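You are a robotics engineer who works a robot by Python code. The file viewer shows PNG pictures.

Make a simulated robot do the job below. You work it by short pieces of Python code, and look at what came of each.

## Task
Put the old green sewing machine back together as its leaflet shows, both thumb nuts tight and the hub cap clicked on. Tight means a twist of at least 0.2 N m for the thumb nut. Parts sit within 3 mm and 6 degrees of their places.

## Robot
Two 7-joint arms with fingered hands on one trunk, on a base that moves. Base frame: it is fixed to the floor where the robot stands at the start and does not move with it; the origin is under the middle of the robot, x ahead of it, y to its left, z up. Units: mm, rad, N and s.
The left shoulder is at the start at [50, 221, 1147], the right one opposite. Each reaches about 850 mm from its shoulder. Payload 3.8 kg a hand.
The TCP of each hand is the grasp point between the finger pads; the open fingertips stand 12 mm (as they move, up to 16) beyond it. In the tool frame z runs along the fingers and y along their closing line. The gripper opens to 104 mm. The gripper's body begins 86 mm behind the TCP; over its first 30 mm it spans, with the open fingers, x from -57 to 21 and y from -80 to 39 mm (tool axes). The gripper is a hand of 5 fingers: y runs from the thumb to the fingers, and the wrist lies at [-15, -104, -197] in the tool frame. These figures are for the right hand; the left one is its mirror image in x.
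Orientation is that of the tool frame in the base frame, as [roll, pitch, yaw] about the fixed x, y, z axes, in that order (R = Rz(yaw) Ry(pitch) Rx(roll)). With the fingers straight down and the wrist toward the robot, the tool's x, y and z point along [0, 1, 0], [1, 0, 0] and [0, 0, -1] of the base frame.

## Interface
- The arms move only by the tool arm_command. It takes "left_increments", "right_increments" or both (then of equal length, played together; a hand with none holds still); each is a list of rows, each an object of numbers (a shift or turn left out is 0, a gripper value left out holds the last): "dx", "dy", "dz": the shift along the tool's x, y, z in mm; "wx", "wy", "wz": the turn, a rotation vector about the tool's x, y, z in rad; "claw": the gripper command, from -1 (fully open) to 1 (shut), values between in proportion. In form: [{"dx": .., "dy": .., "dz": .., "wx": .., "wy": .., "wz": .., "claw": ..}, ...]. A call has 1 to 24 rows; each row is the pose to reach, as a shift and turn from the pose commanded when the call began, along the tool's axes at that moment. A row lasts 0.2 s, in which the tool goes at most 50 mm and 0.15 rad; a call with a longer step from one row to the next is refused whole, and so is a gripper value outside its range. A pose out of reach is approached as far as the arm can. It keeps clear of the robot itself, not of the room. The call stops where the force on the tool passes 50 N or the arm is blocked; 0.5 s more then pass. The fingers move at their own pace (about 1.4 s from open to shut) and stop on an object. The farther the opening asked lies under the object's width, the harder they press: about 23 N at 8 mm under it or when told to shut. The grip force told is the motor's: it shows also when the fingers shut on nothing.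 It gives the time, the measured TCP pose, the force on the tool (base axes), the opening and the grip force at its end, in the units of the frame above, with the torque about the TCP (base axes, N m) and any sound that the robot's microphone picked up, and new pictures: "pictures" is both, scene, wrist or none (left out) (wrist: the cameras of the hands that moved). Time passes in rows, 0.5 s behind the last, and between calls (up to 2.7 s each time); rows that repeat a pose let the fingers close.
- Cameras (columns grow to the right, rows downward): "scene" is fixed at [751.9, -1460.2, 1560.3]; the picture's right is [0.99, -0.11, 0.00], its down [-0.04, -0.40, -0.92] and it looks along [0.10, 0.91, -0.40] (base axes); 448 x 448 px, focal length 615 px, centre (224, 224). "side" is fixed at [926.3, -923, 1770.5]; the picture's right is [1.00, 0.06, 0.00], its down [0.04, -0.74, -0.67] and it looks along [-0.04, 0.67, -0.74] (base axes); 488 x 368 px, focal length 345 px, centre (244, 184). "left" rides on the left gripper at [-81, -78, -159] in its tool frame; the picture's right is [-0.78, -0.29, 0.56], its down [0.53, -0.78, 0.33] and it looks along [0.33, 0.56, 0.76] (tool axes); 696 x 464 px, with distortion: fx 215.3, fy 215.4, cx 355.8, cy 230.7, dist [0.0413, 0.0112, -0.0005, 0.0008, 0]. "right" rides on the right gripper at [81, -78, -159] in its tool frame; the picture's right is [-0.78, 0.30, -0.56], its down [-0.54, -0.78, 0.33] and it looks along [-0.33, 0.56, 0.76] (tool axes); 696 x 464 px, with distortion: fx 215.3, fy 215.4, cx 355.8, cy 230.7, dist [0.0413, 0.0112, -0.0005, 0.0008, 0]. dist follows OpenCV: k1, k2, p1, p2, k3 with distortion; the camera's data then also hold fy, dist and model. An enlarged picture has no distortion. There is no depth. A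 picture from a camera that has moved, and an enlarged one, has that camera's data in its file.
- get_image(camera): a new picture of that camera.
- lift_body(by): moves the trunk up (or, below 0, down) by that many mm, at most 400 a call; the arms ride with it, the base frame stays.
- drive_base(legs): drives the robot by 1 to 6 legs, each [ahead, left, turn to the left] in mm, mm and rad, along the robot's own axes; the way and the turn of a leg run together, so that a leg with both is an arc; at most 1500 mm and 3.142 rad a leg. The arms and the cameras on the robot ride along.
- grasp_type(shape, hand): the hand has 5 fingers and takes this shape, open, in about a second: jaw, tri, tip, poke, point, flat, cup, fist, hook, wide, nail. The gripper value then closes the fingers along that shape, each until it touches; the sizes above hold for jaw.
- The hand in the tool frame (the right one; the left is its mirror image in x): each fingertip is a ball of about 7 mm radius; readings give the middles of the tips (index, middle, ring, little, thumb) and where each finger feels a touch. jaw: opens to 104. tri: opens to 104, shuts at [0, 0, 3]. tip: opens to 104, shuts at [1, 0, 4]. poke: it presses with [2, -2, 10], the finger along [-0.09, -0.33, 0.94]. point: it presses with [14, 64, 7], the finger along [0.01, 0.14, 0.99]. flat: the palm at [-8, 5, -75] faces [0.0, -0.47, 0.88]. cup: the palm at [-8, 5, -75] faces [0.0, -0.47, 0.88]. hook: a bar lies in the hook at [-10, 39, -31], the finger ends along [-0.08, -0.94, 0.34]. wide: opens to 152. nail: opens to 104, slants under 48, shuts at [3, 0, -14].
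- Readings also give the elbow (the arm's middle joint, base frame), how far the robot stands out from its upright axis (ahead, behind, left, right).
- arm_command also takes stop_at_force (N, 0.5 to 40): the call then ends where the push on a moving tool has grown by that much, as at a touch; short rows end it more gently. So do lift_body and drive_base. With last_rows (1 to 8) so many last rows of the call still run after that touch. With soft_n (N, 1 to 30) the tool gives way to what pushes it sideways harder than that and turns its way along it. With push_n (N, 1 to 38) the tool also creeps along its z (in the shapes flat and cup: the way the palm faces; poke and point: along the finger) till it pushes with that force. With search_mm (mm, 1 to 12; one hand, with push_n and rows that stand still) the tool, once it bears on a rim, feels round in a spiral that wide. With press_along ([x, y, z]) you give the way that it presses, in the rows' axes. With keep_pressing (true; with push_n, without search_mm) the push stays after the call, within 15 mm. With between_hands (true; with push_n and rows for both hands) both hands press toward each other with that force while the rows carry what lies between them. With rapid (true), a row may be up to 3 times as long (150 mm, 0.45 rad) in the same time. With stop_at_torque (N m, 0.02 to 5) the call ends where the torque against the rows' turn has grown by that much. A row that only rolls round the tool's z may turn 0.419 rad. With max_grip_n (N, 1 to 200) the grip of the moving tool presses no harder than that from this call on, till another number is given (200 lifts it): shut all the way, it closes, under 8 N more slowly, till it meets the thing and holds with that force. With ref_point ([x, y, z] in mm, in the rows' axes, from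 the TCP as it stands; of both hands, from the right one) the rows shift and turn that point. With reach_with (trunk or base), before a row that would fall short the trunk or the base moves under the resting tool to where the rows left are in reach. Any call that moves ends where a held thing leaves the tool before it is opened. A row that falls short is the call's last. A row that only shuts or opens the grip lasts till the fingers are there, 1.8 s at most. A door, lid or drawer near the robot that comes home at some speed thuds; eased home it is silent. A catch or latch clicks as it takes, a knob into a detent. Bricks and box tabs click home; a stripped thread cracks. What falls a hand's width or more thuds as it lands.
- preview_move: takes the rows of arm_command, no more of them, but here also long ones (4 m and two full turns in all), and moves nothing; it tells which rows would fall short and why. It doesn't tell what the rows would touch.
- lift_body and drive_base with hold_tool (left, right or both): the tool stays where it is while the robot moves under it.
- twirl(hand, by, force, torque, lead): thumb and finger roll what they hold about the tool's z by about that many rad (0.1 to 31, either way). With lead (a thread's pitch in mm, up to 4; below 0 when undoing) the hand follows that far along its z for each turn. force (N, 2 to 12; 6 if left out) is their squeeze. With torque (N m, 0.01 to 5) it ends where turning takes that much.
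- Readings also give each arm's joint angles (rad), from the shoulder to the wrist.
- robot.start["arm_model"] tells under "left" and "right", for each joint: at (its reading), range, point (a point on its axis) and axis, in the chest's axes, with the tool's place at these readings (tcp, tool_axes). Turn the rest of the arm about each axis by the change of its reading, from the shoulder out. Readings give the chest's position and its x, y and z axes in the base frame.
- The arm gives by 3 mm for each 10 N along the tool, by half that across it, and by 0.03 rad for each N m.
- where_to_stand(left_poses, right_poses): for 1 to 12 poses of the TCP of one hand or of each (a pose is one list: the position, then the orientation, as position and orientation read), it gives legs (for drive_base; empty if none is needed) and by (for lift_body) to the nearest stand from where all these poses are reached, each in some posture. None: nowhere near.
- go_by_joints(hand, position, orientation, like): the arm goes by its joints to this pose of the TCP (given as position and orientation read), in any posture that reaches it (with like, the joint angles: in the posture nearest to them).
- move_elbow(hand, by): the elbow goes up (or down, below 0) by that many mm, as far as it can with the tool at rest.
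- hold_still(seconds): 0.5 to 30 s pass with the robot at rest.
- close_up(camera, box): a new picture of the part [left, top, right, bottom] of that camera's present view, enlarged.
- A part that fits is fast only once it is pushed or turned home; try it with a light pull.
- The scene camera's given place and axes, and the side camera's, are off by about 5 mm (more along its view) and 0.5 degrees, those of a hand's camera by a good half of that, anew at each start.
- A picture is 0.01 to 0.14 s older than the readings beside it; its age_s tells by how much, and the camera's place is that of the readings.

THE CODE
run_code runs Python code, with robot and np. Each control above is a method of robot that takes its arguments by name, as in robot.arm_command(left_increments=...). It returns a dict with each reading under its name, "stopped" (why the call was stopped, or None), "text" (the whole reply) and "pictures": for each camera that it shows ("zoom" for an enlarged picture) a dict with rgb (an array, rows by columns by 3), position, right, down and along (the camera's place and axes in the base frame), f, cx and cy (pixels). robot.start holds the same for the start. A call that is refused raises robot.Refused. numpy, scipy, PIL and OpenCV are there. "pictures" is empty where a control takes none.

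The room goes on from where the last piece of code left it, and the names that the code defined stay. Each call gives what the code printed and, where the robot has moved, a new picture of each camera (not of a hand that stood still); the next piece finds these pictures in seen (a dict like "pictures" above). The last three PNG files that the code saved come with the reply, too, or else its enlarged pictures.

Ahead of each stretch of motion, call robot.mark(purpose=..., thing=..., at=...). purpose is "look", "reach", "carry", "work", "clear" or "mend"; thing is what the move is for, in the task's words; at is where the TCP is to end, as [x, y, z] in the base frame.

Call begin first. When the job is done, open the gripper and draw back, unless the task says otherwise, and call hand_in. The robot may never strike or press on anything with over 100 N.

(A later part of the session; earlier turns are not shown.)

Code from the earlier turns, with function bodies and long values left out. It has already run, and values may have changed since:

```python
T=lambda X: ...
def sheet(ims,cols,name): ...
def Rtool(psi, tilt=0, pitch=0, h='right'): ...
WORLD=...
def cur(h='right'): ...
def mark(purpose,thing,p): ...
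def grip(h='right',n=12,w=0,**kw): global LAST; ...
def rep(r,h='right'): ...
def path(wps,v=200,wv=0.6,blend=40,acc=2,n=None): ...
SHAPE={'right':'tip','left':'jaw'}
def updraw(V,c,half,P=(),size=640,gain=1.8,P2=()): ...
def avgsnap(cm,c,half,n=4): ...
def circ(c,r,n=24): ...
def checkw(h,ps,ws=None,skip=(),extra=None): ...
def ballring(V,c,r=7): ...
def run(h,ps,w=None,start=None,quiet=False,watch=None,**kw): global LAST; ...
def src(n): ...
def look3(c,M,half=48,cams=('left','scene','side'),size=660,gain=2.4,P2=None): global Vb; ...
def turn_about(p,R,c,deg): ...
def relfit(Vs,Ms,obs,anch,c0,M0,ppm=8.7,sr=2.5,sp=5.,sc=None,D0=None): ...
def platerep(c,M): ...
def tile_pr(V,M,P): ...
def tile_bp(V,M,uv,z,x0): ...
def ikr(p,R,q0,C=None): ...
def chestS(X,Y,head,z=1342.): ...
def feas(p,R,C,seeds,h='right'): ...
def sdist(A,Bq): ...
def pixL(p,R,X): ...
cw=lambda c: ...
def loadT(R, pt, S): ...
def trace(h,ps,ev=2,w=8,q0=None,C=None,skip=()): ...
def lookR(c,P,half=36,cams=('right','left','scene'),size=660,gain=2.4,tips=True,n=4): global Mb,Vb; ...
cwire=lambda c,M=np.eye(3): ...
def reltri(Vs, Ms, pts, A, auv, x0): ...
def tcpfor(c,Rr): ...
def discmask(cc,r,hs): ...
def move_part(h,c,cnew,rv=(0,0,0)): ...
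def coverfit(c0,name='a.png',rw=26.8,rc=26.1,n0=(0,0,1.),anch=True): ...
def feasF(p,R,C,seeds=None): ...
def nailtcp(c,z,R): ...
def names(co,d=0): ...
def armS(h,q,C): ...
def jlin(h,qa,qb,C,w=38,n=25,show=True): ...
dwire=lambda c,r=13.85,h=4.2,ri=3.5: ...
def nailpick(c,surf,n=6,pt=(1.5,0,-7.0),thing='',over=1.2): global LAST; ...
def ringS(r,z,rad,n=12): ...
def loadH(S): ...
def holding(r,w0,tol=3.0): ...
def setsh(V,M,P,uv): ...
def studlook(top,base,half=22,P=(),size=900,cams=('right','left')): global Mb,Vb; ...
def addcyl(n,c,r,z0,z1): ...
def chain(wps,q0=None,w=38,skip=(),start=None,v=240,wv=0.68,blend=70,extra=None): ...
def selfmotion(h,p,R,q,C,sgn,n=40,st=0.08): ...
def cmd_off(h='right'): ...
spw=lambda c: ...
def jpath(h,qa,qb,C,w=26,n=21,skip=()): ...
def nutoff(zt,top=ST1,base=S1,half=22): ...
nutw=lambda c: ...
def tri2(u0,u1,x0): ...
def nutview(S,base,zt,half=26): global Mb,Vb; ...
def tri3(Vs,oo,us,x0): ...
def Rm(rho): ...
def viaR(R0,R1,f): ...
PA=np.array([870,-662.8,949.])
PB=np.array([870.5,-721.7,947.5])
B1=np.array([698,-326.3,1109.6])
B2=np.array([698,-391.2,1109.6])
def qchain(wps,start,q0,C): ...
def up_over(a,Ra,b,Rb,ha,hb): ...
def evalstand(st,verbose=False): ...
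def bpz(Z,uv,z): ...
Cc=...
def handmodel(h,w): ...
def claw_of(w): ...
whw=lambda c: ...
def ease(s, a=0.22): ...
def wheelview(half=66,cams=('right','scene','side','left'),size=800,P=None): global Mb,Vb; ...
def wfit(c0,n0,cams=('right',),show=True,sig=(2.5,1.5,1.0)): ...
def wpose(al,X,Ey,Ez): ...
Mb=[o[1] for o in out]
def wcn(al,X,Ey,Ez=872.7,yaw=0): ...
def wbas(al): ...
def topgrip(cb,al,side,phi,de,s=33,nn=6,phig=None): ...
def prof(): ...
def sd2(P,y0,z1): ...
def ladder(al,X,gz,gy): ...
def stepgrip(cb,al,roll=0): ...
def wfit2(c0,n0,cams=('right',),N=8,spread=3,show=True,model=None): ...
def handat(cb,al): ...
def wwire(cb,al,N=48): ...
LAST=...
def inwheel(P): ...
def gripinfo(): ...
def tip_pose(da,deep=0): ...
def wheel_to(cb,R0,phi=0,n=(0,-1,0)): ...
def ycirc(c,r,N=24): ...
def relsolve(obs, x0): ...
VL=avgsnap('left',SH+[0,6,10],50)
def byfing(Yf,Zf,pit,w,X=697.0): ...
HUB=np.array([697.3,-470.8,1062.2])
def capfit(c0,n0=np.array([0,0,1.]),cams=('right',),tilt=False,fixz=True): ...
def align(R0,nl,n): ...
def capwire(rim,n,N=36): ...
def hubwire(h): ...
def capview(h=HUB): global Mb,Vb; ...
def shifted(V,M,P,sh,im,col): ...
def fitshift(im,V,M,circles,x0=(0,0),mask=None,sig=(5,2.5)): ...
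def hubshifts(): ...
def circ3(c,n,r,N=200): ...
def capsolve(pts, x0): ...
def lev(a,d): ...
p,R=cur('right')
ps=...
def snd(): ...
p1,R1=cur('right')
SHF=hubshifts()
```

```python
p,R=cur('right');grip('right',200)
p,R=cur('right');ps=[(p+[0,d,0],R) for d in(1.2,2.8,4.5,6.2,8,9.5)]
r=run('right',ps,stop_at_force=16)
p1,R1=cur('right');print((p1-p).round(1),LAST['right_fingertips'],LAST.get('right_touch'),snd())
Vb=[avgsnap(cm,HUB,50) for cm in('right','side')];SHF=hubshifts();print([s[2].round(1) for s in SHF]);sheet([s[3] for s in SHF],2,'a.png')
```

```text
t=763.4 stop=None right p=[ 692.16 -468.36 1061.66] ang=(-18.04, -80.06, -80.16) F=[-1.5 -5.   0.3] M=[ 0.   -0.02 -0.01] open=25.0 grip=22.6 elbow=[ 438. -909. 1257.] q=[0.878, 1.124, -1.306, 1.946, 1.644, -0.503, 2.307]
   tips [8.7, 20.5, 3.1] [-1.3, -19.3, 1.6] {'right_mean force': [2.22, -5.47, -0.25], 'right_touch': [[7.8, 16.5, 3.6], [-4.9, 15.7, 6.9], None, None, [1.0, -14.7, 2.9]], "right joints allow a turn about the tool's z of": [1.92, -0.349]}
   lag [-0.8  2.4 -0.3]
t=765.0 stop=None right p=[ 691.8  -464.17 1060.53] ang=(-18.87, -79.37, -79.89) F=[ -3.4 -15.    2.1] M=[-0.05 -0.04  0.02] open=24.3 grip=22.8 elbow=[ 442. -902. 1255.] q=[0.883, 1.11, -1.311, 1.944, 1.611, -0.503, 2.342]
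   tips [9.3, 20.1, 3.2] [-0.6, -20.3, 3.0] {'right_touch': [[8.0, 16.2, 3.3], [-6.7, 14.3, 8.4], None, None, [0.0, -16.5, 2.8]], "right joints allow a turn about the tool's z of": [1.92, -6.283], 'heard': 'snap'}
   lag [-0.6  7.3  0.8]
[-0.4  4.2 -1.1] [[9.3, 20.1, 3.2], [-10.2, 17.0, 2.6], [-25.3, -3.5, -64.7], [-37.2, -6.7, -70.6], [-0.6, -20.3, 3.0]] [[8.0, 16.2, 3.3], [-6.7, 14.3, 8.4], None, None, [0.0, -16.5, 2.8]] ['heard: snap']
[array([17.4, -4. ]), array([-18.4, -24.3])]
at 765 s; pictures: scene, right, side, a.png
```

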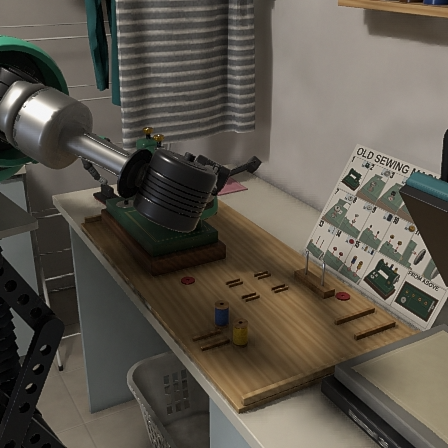

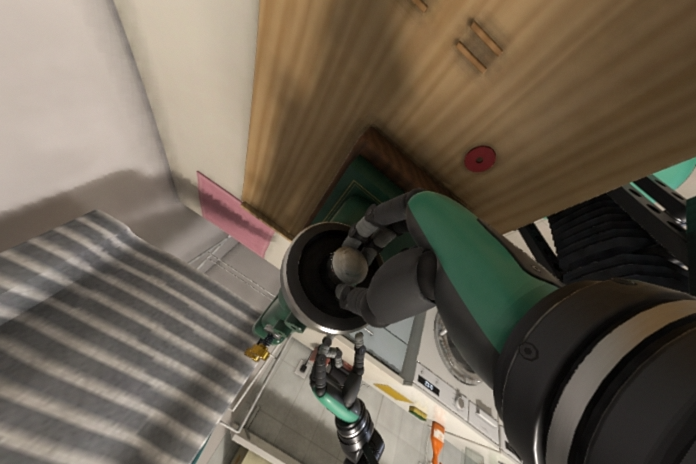

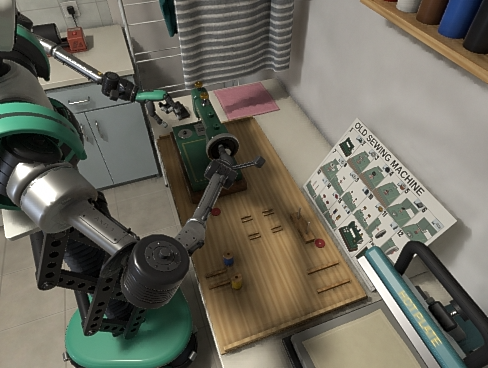

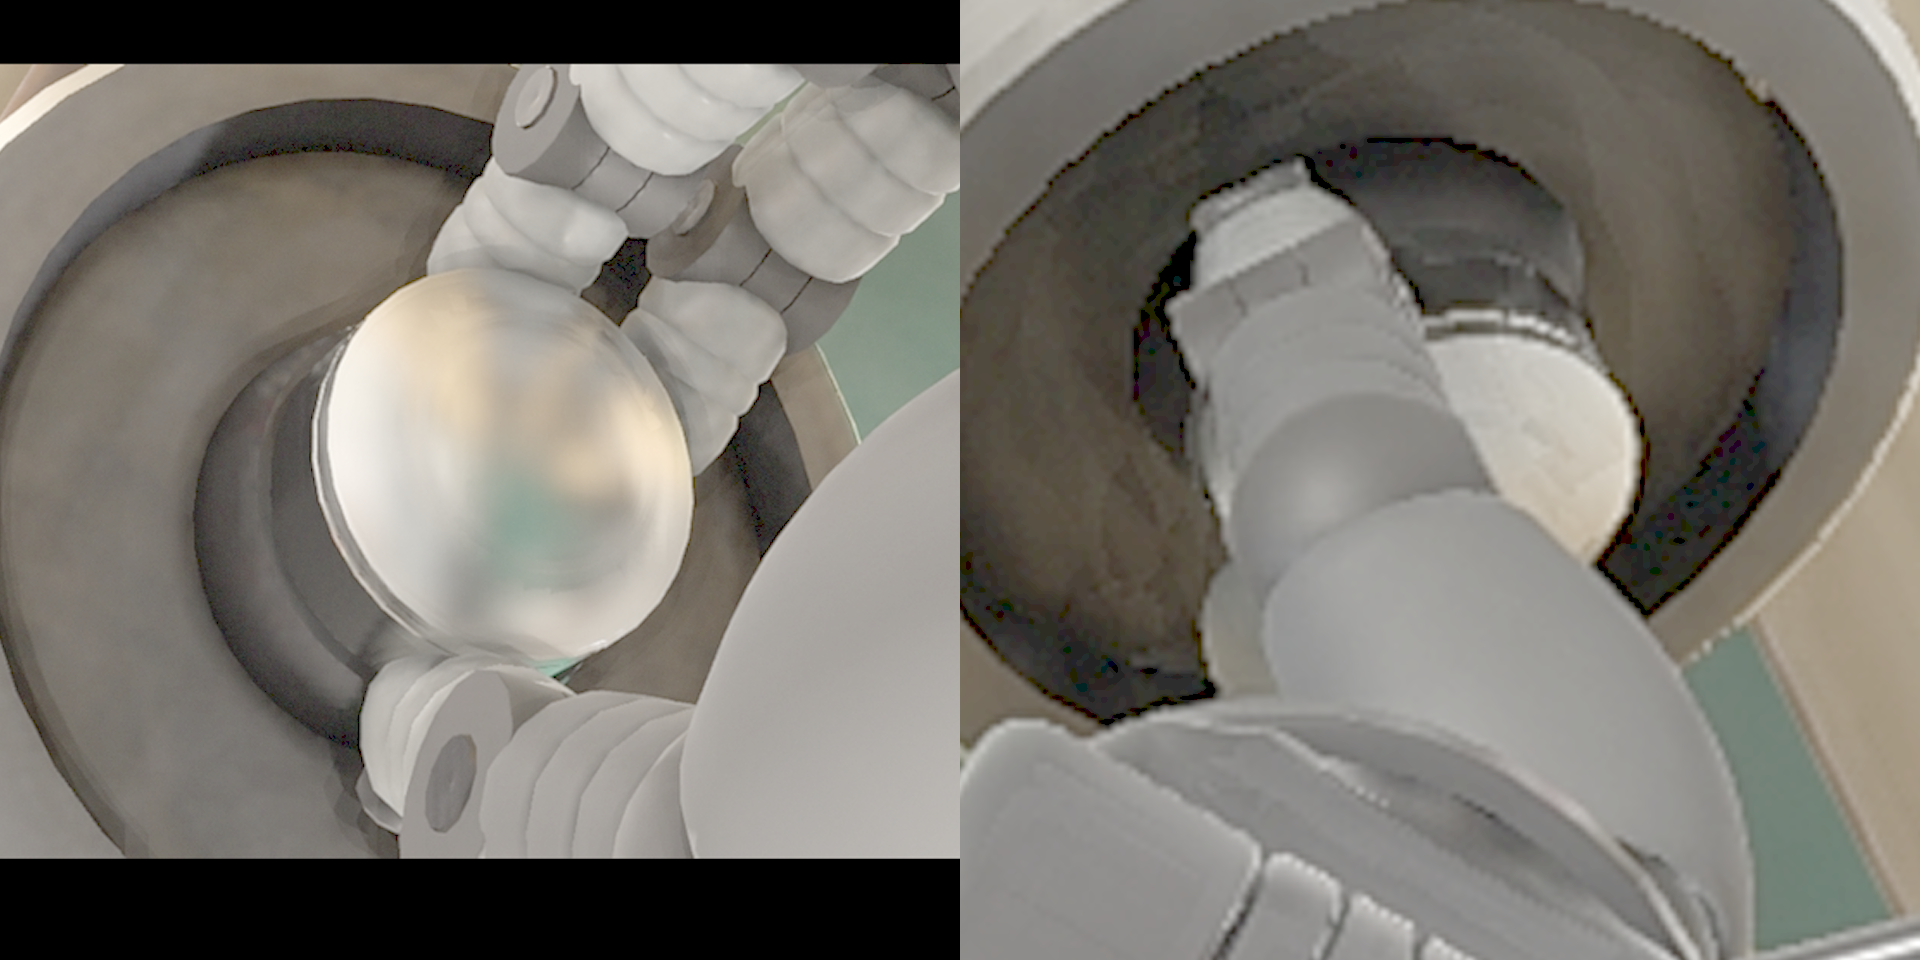

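```python
p,R=cur('right');mark('clear','hub cap',p+[0,-25,0])
ps=[(p+[0,d,0],R) for d in(-2.5,-5,-6,-6.3)]
r=run('right',ps,w=[None,None,30,42])
print(LAST['right_fingertips'],LAST.get('right_touch'),snd())
print(PA,PB,B1,B2,WORLD['holder'],WORLD['pinA'],WORLD['pinB'],WORLD.get('pinL'),WORLD.get('pinR'))
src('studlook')
```

```text
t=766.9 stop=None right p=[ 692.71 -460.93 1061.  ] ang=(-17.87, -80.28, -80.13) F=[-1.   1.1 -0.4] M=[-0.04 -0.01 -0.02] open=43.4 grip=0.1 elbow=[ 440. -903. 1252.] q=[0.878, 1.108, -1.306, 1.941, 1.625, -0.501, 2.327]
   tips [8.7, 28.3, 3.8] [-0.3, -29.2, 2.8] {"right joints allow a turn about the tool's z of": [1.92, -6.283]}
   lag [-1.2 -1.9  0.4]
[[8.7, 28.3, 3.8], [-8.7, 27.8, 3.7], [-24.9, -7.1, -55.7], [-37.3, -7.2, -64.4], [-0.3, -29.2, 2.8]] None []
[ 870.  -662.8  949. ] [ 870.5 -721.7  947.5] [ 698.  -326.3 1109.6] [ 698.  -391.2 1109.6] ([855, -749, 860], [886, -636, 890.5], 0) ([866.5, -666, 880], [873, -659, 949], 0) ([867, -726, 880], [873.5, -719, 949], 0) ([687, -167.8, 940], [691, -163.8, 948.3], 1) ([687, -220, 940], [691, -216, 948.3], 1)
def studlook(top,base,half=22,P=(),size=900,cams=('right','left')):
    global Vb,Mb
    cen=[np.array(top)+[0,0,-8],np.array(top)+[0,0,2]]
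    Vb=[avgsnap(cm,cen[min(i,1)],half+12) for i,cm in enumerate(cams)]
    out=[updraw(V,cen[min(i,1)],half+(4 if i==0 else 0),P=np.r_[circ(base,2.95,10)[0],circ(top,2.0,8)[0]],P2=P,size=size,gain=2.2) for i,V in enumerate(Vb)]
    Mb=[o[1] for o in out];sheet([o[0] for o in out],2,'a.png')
at 767 s; pictures: scene, right, side
```

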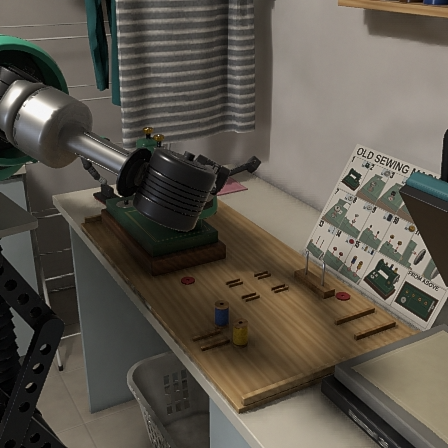

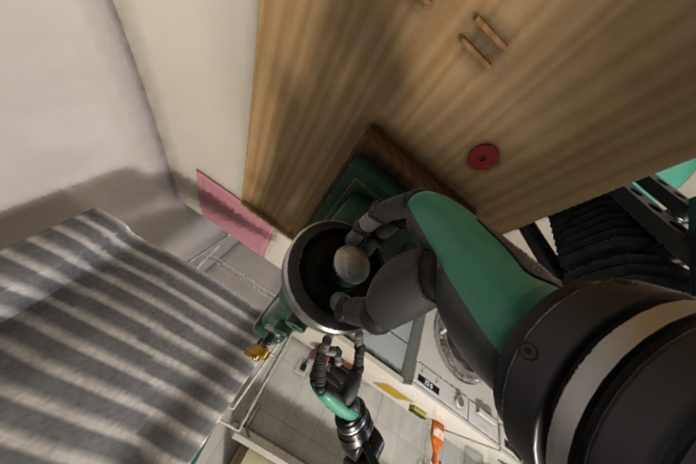

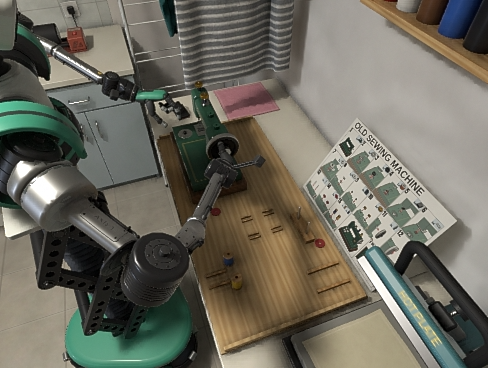

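```python
WORLD['hub']=([679.5,-478,1044.5],[715.5,-455,1080.5],4)
p,R=cur('right');q0=np.array(LAST['right_joint angles']);res=[]
for psi in(-20,0,20,40):
    Rp=Rtool(psi);pa=PA+[0,0,22]
    w1=[(p+[0,-30,0],R),(p+[25,-85,5],viaR(R,Rp,.2)),(pa+[-8,10,40],viaR(R,Rp,.92)),(pa,Rp)]
    q1,c1,i1=qchain(w1,(p,R),q0,Cc)
    for ps2 in(20,40,60,80):
        Rb=Rtool(ps2);pb=B1+[0,0,76]
        w2=[(pa+[0,0,30],Rp),([800,-500,1200],viaR(Rp,Rb,.6)),(pb+[8,-15,22],Rb),(pb,Rb)]
        q2,c2,i2=qchain(w2,(pa,Rp),q1,Cc);res.append((round(c1+c2,2),psi,ps2,round(c1,2),round(c2,2),i1,i2,q1.round(2).tolist(),q2.round(2).tolist()))
res.sort()
for x in res[:8]: print(x)
print(T(LAST['pictures']['left']['position']) if 'left' in LAST.get('pictures',{}) else T(VL['position']))
```

```text
(np.float64(1.24), -20, 20, np.float64(0.75), np.float64(0.49), (0, 0.59, 0.59, 0.55, 162), (0, 0.76, 0.56, 1.11, 168), [1.22, 0.79, -1.57, 1.32, 0.72, -1.03, 1.36], [1.56, 0.35, -1.46, 1.72, 0.97, -1.43, 1.2])
(np.float64(1.28), 0, 40, np.float64(0.78), np.float64(0.5), (0, 0.6, 0.6, 0.54, 178), (0, 0.77, 0.74, 0.9, 183), [1.16, 0.86, -1.49, 1.33, 0.83, -0.82, 0.94], [1.51, 0.43, -1.41, 1.72, 1.08, -1.25, 0.81])
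(np.float64(1.29), -20, 40, np.float64(0.75), np.float64(0.54), (0, 0.59, 0.59, 0.55, 162), (0, 0.76, 0.74, 1.1, 169), [1.22, 0.79, -1.57, 1.32, 0.72, -1.03, 1.36], [1.55, 0.43, -1.45, 1.72, 1.1, -1.22, 0.82])
(np.float64(1.3), 0, 20, np.float64(0.78), np.float64(0.52), (0, 0.6, 0.6, 0.54, 178), (0, 0.76, 0.54, 0.91, 184), [1.16, 0.86, -1.49, 1.33, 0.83, -0.82, 0.94], [1.52, 0.34, -1.42, 1.72, 0.94, -1.46, 1.19])
(np.float64(1.34), 0, 60, np.float64(0.78), np.float64(0.56), (0, 0.6, 0.6, 0.54, 178), (0, 0.83, 0.83, 0.89, 183), [1.16, 0.86, -1.49, 1.33, 0.83, -0.82, 0.94], [1.5, 0.46, -1.39, 1.66, 1.31, -1.11, 0.34])
(np.float64(1.36), -20, 60, np.float64(0.75), np.float64(0.61), (0, 0.59, 0.59, 0.55, 162), (0, 0.81, 0.81, 1.08, 170), [1.22, 0.79, -1.57, 1.32, 0.72, -1.03, 1.36], [1.53, 0.47, -1.43, 1.66, 1.33, -1.08, 0.35])
(np.float64(1.41), 20, 60, np.float64(0.92), np.float64(0.49), (0, 0.6, 0.6, 0.54, 168), (0, 0.85, 0.83, 0.77, 172), [1.1, 0.88, -1.38, 1.26, 1.15, -0.68, 0.31], [1.45, 0.45, -1.34, 1.66, 1.27, -1.14, 0.33])
(np.float64(1.44), 0, 80, np.float64(0.78), np.float64(0.67), (0, 0.6, 0.6, 0.54, 178), (0, 0.91, 0.84, 0.88, 182), [1.16, 0.86, -1.49, 1.33, 0.83, -0.82, 0.94], [1.48, 0.44, -1.35, 1.52, 1.58, -1.1, -0.17])
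[ 437.05626925 -233.24728832 1172.1       ]
at 767 s; pictures: none, as the robot has not moved
```

```python
p,R=cur('right');Rp=Rtool(0);pa=PA+[0,0,23]
wps=[(p+[0,-32,0],R),(p+[25,-90,5],viaR(R,Rp,.2)),(pa+[-8,10,40],viaR(R,Rp,.93)),(pa,Rp)]
ps,Q,info=chain(wps,w=43,v=230,blend=45);print(info);hc=checkw('right',ps)
mark('reach','spool pin',PA-[0,0,5])
r=run('right',ps,watch=.5)
LAST=robot.grasp_type(shape='tip',hand='right');SHAPE['right']='tip';rep(LAST)
Vw=[avgsnap(cm,HUB,70) for cm in('scene','side','left')]
sheet([updraw(V,HUB+[0,5,0],62,size=660,gain=2.0)[0] for V in Vw],3,'b.png')
lookR(PA-[0,0,8],np.r_[circ(PA,2.75,10)[0],circ([*PA[:2],890.5],2.75,10)[0]],half=56,tips=False,cams=('right','scene','side'),size=660)
```

```text
{'n': 22, 'err': 0.0, 'm': 0.59, 'dq': 0.11, 'q6min': 0.5, 'arm': (169, 'wheel'), 'hand': ('tips/pinA', 24.5), 'end': [1.16, 0.86, -1.48, 1.33, 0.83, -0.82, 0.93]}
22 rows; hand [-5, 1, 12, 27, 44, 57, 66, 75, 86, 98, 97, 87, 76, 66, 58, 54, 49, 35, 28, 26, 25, 24] ('tips/wheel', -5.6) arm (169, 'wheel') ikerr 0.0 margin 0.58 end [ 1.16  0.87 -1.48  1.34  0.83 -0.83  0.93]
  steps 20 0.133 every row is in reach
t=771.6 stop=None right p=[ 869.1  -662.87  970.57] ang=(0.28, 0.06, 0.01) F=[ 0.4  0.2 -1.1] M=[0.04 0.01 0.  ] open=43.1 grip=0.0 elbow=[ 501. -851. 1269.] q=[1.171, 0.88, -1.492, 1.353, 0.84, -0.822, 0.932]
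   tips [8.7, 28.3, 3.8] [-0.3, -29.2, 2.8] {"right joints allow a turn about the tool's z of": [1.571, -1.222]}
   lag [-0.1 -1.3  1.2]
t=772.5 stop=None right p=[ 869.11 -662.55  970.73] ang=(0.26, 0.02, 0.02) F=[-0.5  0.  -0.7] M=[ 0.01 -0.   -0.01] open=97.0 grip=0.1 elbow=[ 501. -851. 1269.] q=[1.171, 0.88, -1.492, 1.353, 0.84, -0.822, 0.932]
   tips [-0.5, 57.1, 1.8] [-0.2, -58.7, 1.9] {}
   lag [-0.1 -1.8  1.3]
at 773 s; pictures: scene, right, side, b.png, a.png
```

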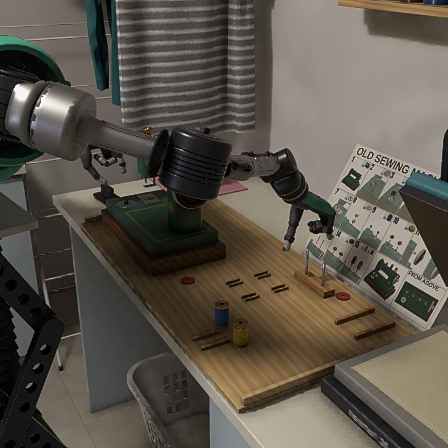

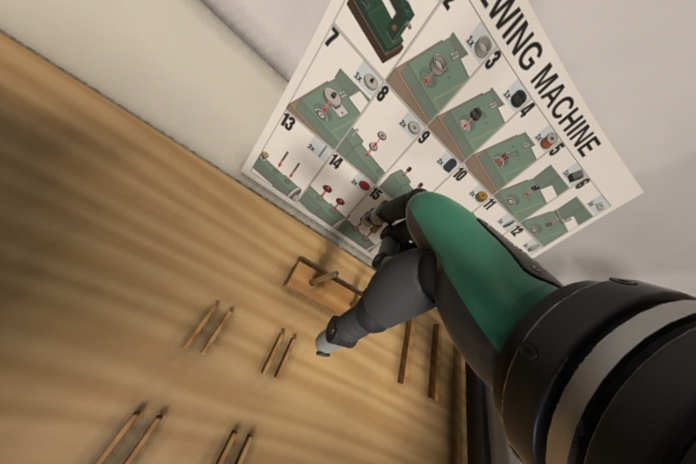

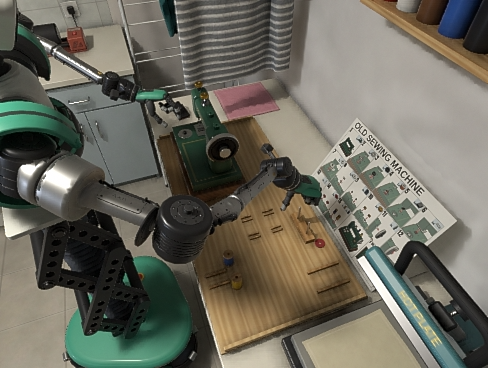

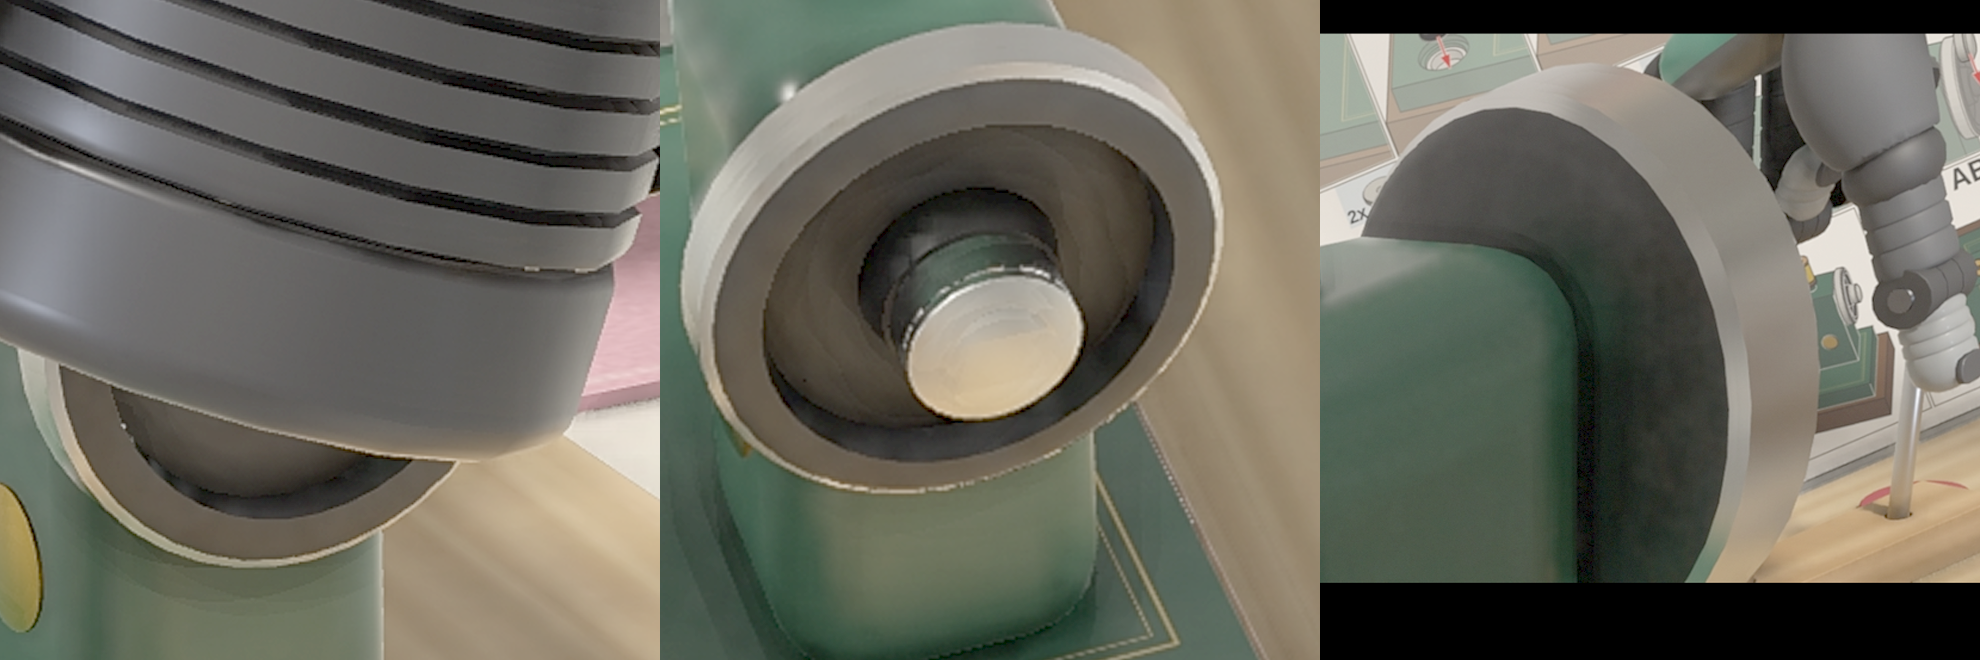

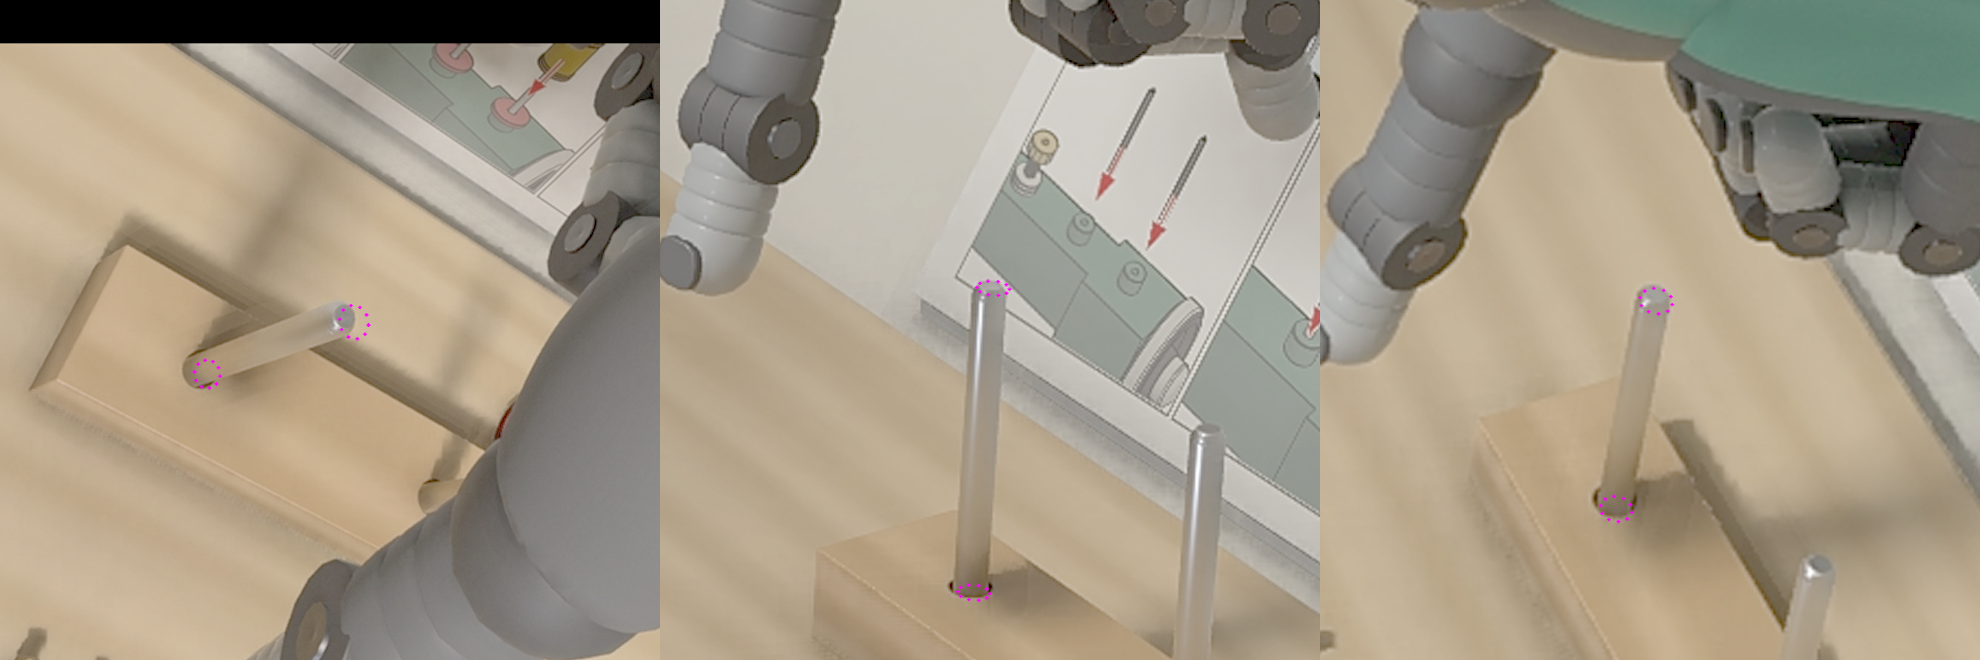

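```python
p,R=cur('right');tg=np.array([869.9,-660.9,943.5])
ps=path([(p,R),(tg+[0,0,12],R),(tg,R)],n=6,blend=6)
r=run('right',ps,w=[20]*6);print(LAST['right_fingertips'],LAST.get('right_touch'))
def pinlook(c,P=(),half=24,cams=('right','scene','side')):
    global Vb,Mb
    p,R=cur('right');f=np.array(LAST['right_fingertips']);a=p+R@[-.7,f[0][1],2.5];b=p+R@[-.7,f[4][1],2.5]
    Vb=[avgsnap(cm,c,half+10) for cm in cams]
    out=[updraw(V,c,half,P=P,P2=np.r_[np.linspace(a,b,9),np.concatenate([ballring(V,t)[::2] for t in(a,b)])],size=660,gain=2.2) for V in Vb];Mb=[o[1] for o in out];sheet([o[0] for o in out],len(cams),'a.png')
pinlook(PA-[0,0,6],np.r_[circ(PA,2.75,10)[0],np.linspace(PA,PA-[0,0,30],7)])
```

```text
t=774.4 stop=None right p=[ 868.87 -659.96  944.9 ] ang=(0.19, -0.02, 0.04) F=[ 0.2 -0.2  0.3] M=[ 0.03 -0.01 -0.03] open=22.1 grip=0.0 elbow=[ 502. -841. 1254.] q=[1.129, 0.841, -1.496, 1.293, 0.806, -0.775, 0.949]
   tips [0.5, 17.4, 4.6] [0.1, -19.6, 3.2] {"right joints allow a turn about the tool's z of": [1.396, -0.349]}
   lag [ 0.8 -2.7  0.3]
[[0.5, 17.4, 4.6], [-9.1, -4.1, -46.8], [-24.6, -6.7, -55.1], [-35.9, -7.6, -62.0], [0.1, -19.6, 3.2]] None
at 774 s; pictures: scene, right, side, a.png
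```

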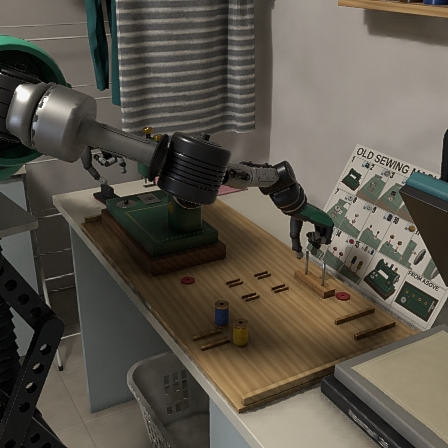

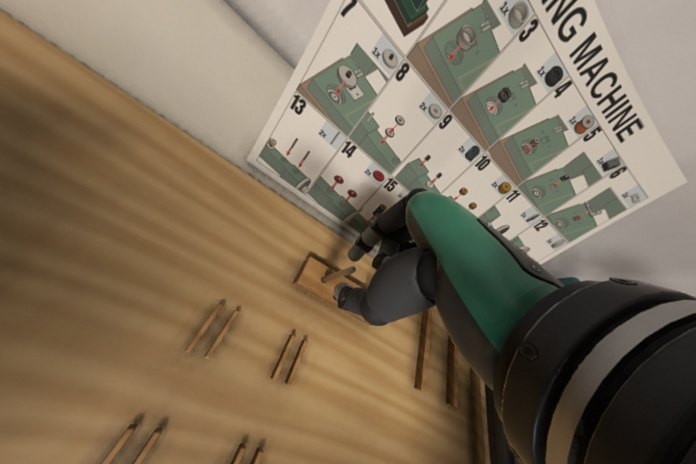

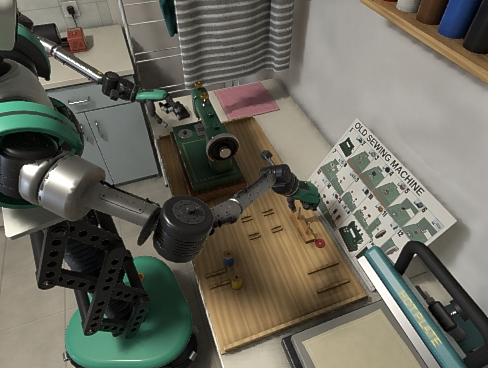

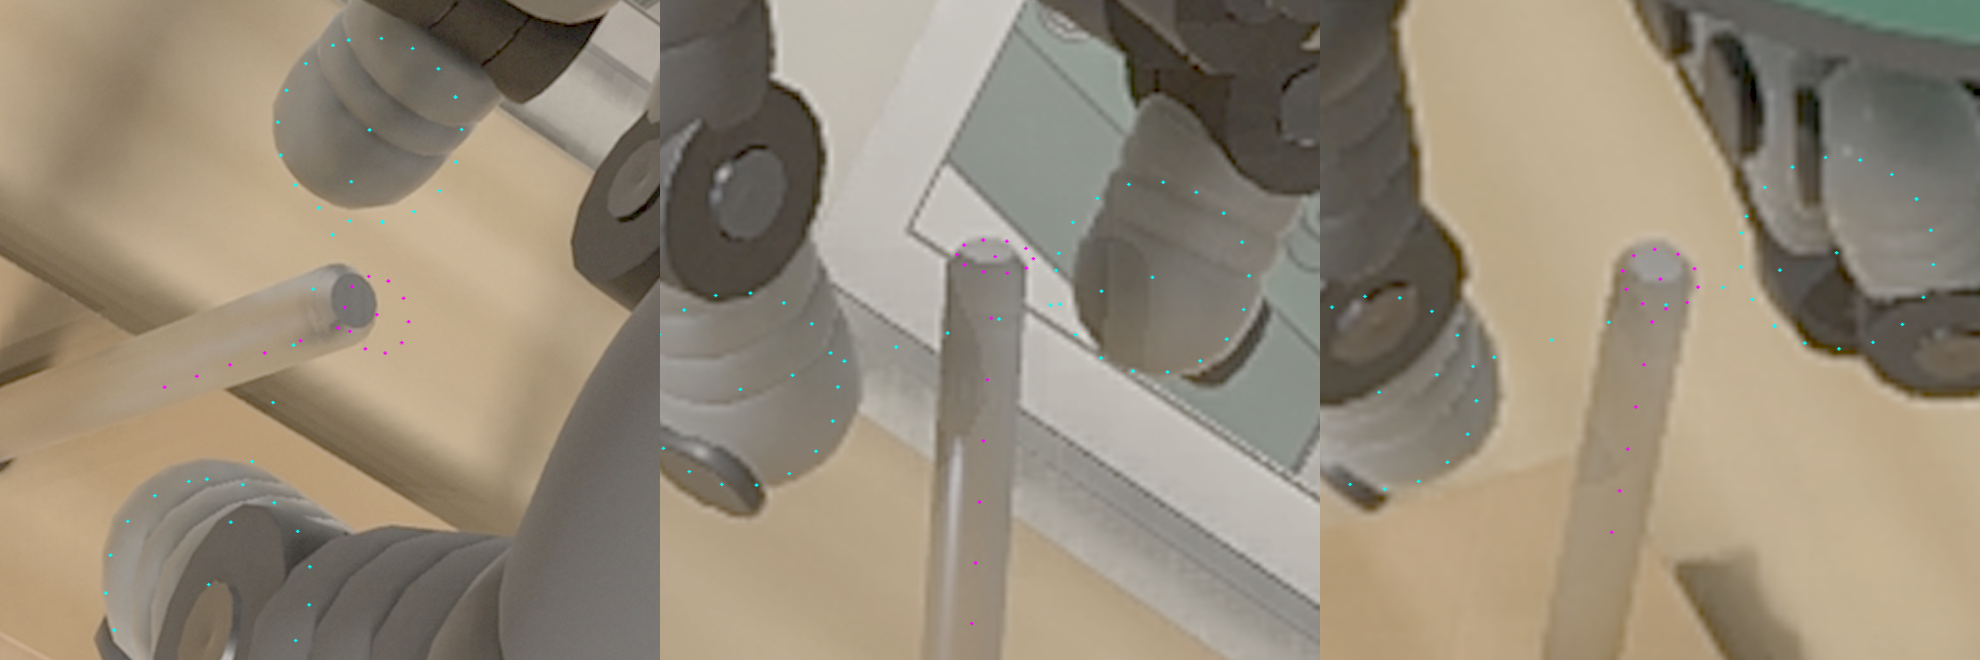

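```python
p,R=cur('right');A=p+R@[-.7,-1.1,2.5]
obs=[(V,M,A,tile_pr(V,M,A)+np.array(s_),uv) for V,M,s_,uv in zip(Vb,Mb,((-5,-10),(18,0),(15,0)),((353,300),(325,252),(337,264)))]
x,res=relsolve(obs,PA);print(x,res,'tool',(R.T@(x-p)).round(1))
x2,res=relsolve(obs[:2],PA);print(x2,res,'tool',(R.T@(x2-p)).round(1))
```

```text
[ 869.3 -661.2  949.1] [-0.23  0.19  0.53 -0.27 -0.09 -0.01] tool [-1.2  0.4 -4.2]
[ 869.3 -661.1  949.1] [-0.27  0.23  0.47 -0.31] tool [-1.1  0.4 -4.2]
at 774 s; pictures: none, as the robot has not moved
```

```python
LAST=robot.arm_command(right_increments=[{'dx':-.5,'dy':.7,'dz':1.8,'claw':claw_of(13)},{'dx':-.7,'dy':1.0,'dz':3.3}]);rep(LAST)
grip('right',8);print(LAST['right_fingertips'],LAST.get('right_touch'))
pinlook(PA-[0,0,16],np.r_[circ(PA,2.75,10)[0],np.linspace(PA,PA-[0,0,50],7)],half=36)
```

```text
t=775.3 stop=None right p=[ 870.43 -661.11  940.12] ang=(0.14, 0.05, -0.02) F=[-0.5 -0.6  0.5] M=[-0.01  0.    0.  ] open=11.4 grip=0.0 elbow=[ 502. -840. 1255.] q=[1.126, 0.833, -1.496, 1.276, 0.81, -0.766, 0.942]
   tips [0.8, 10.8, 2.9] [0.2, -11.8, 3.5] {"right joints allow a turn about the tool's z of": [1.396, -0.349]}
   lag [ 0.4 -2.4  1.7]
t=776.6 stop=None right p=[ 871.14 -660.38  940.59] ang=(0.18, -0.0, -0.06) F=[-0.2 -0.  -1. ] M=[-0.02  0.02  0.  ] open=6.3 grip=8.5 elbow=[ 503. -839. 1253.] q=[1.124, 0.831, -1.496, 1.274, 0.808, -0.766, 0.942]
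   tips [0.0, 8.8, 2.8] [0.7, -7.3, 1.7] {'right_mean force': [-0.12, -0.04, 0.23], 'right_touch': [[2.4, 4.1, 3.0], None, None, None, [1.5, -2.0, 2.0]], "right joints allow a turn about the tool's z of": [1.396, -0.349]}
   lag [-0.2 -2.9  1.2]
[[0.0, 8.8, 2.8], [-9.3, -2.8, -52.3], [-24.9, -6.6, -60.3], [-36.4, -8.2, -65.8], [0.7, -7.3, 1.7]] [[2.4, 4.1, 3.0], None, None, None, [1.5, -2.0, 2.0]]
at 777 s; pictures: scene, right, side, a.png
```

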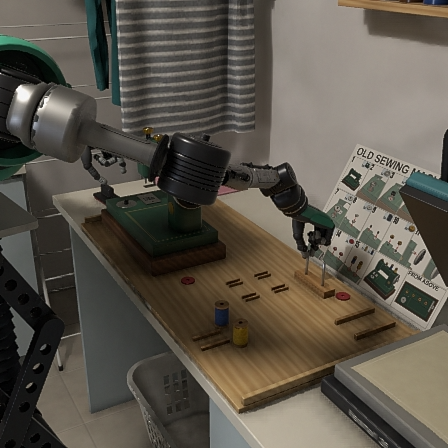

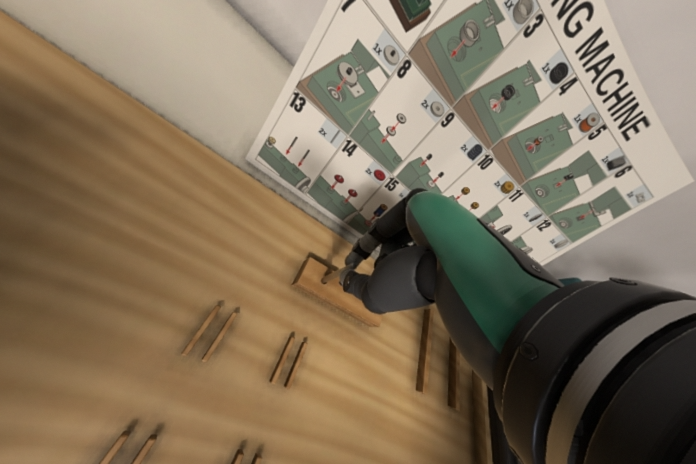

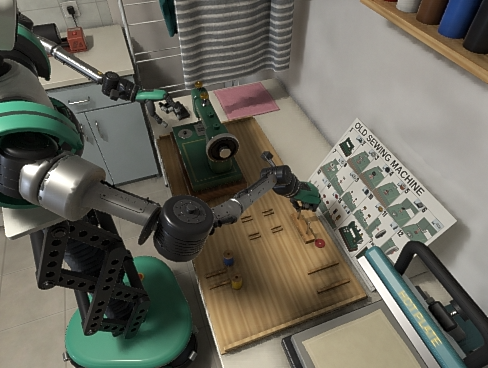

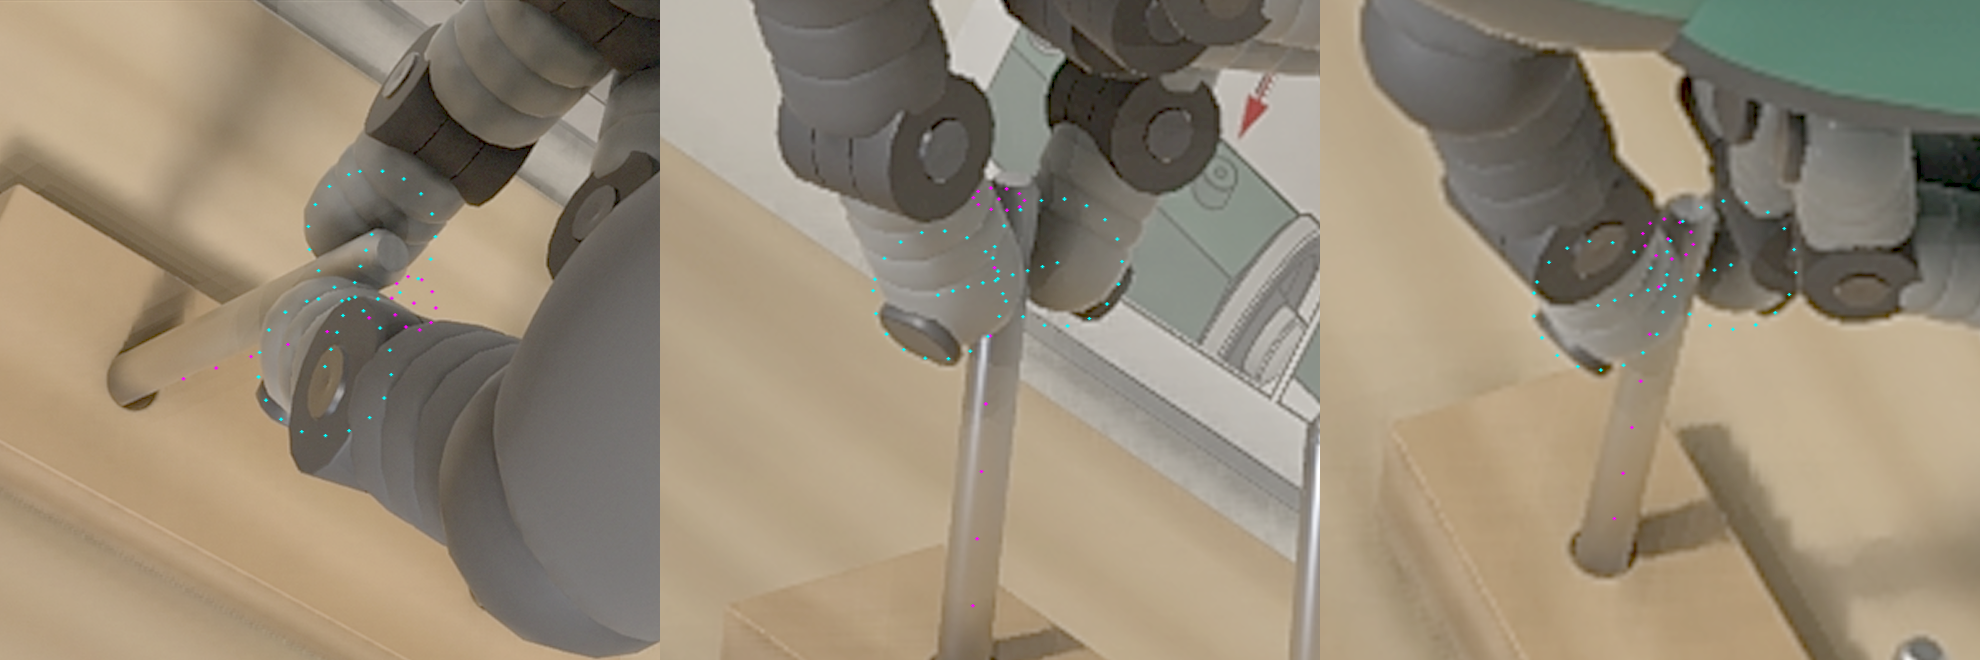

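```python
p,R=cur('right');A=p+R@[-.7,0.7,2.5]
obs=[(V,M,A,tile_pr(V,M,A)+np.array(s_),uv) for V,M,s_,uv in zip(Vb,Mb,((-3,-8),(13,0),(10,-3)),((391,251),(353,177),(372,207)))]
x,res=relsolve(obs,PA);print(x,res,'tool',(R.T@(x-p)).round(1))
Vl=avgsnap('left',A,40);Vr=avgsnap('right',A,22)
sheet([updraw(Vr,A,16,size=800,gain=2.5)[0],updraw(Vl,A,30,size=800,gain=2.2)[0]],2,'a.png')
for i in range(3):
    pass
print(LAST['right_touch'])
```

```text
[ 873.3 -659.3  948.8] [ 0.19 -0.03  0.39  0.55 -0.38 -0.4 ] tool [ 1.1  2.2 -8.2]
[[2.4, 4.1, 3.0], None, None, None, [1.5, -2.0, 2.0]]
at 777 s; pictures: a.png
```

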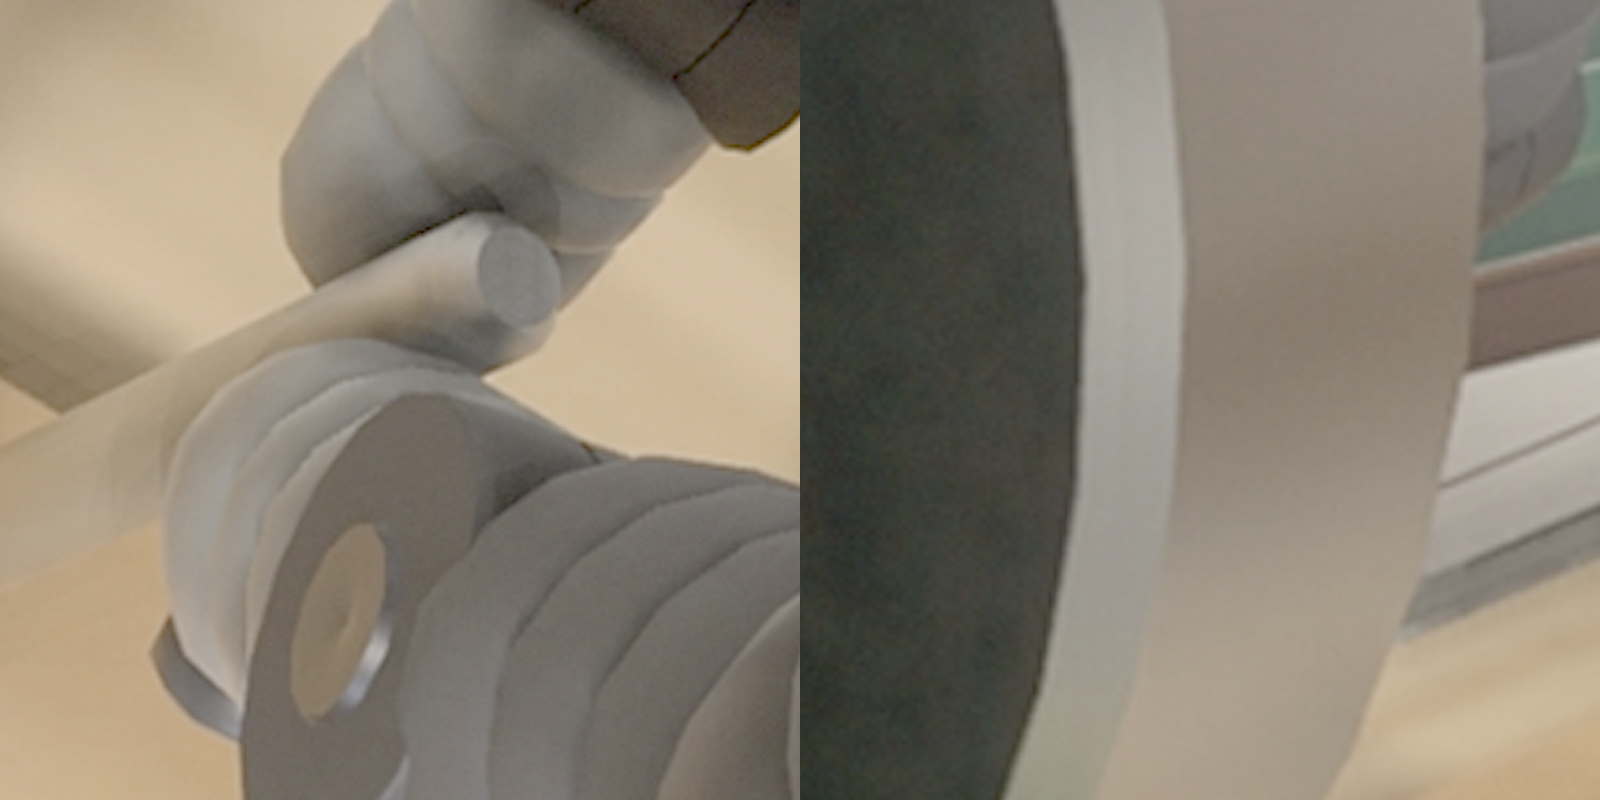

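```python
p,R=cur('right');mark('carry','spool pin',B1+[0,0,70])
r=run('right',path([(p,R),(p+[-1,0,8],R)],n=3),max_grip_n=5);print(LAST['right_fingertips'],LAST.get('right_touch'))
p,R=cur('right');A=p+R@[-.7,0.7,2.5]
Vr=avgsnap('right',A,22);Vs_=avgsnap('scene',A-[0,0,22],50)
sheet([updraw(Vr,A,16,size=800,gain=2.5)[0],updraw(Vs_,A-[0,0,22],45,size=800,gain=2.2)[0]],2,'a.png')
```

```text
t=777.7 stop=None right p=[ 868.69 -662.57  949.39] ang=(0.16, 0.03, 0.05) F=[ 0.3 -0.  -0.1] M=[-0.   -0.01  0.  ] open=5.2 grip=5.1 elbow=[ 500. -842. 1257.] q=[1.131, 0.852, -1.491, 1.307, 0.81, -0.784, 0.944]
   tips [1.6, 9.3, 3.6] [-0.3, -7.4, 3.4] {'right_touch': [[1.0, 3.7, 3.8], None, None, None, [1.5, -1.7, 3.2]], "right joints allow a turn about the tool's z of": [1.396, -0.349]}
   lag [ 1.1 -0.8  0.5]
[[1.6, 9.3, 3.6], [-8.3, -3.3, -58.3], [-24.8, -5.1, -65.6], [-36.9, -5.2, -69.8], [-0.3, -7.4, 3.4]] [[1.0, 3.7, 3.8], None, None, None, [1.5, -1.7, 3.2]]
at 778 s; pictures: scene, right, side, a.png
```

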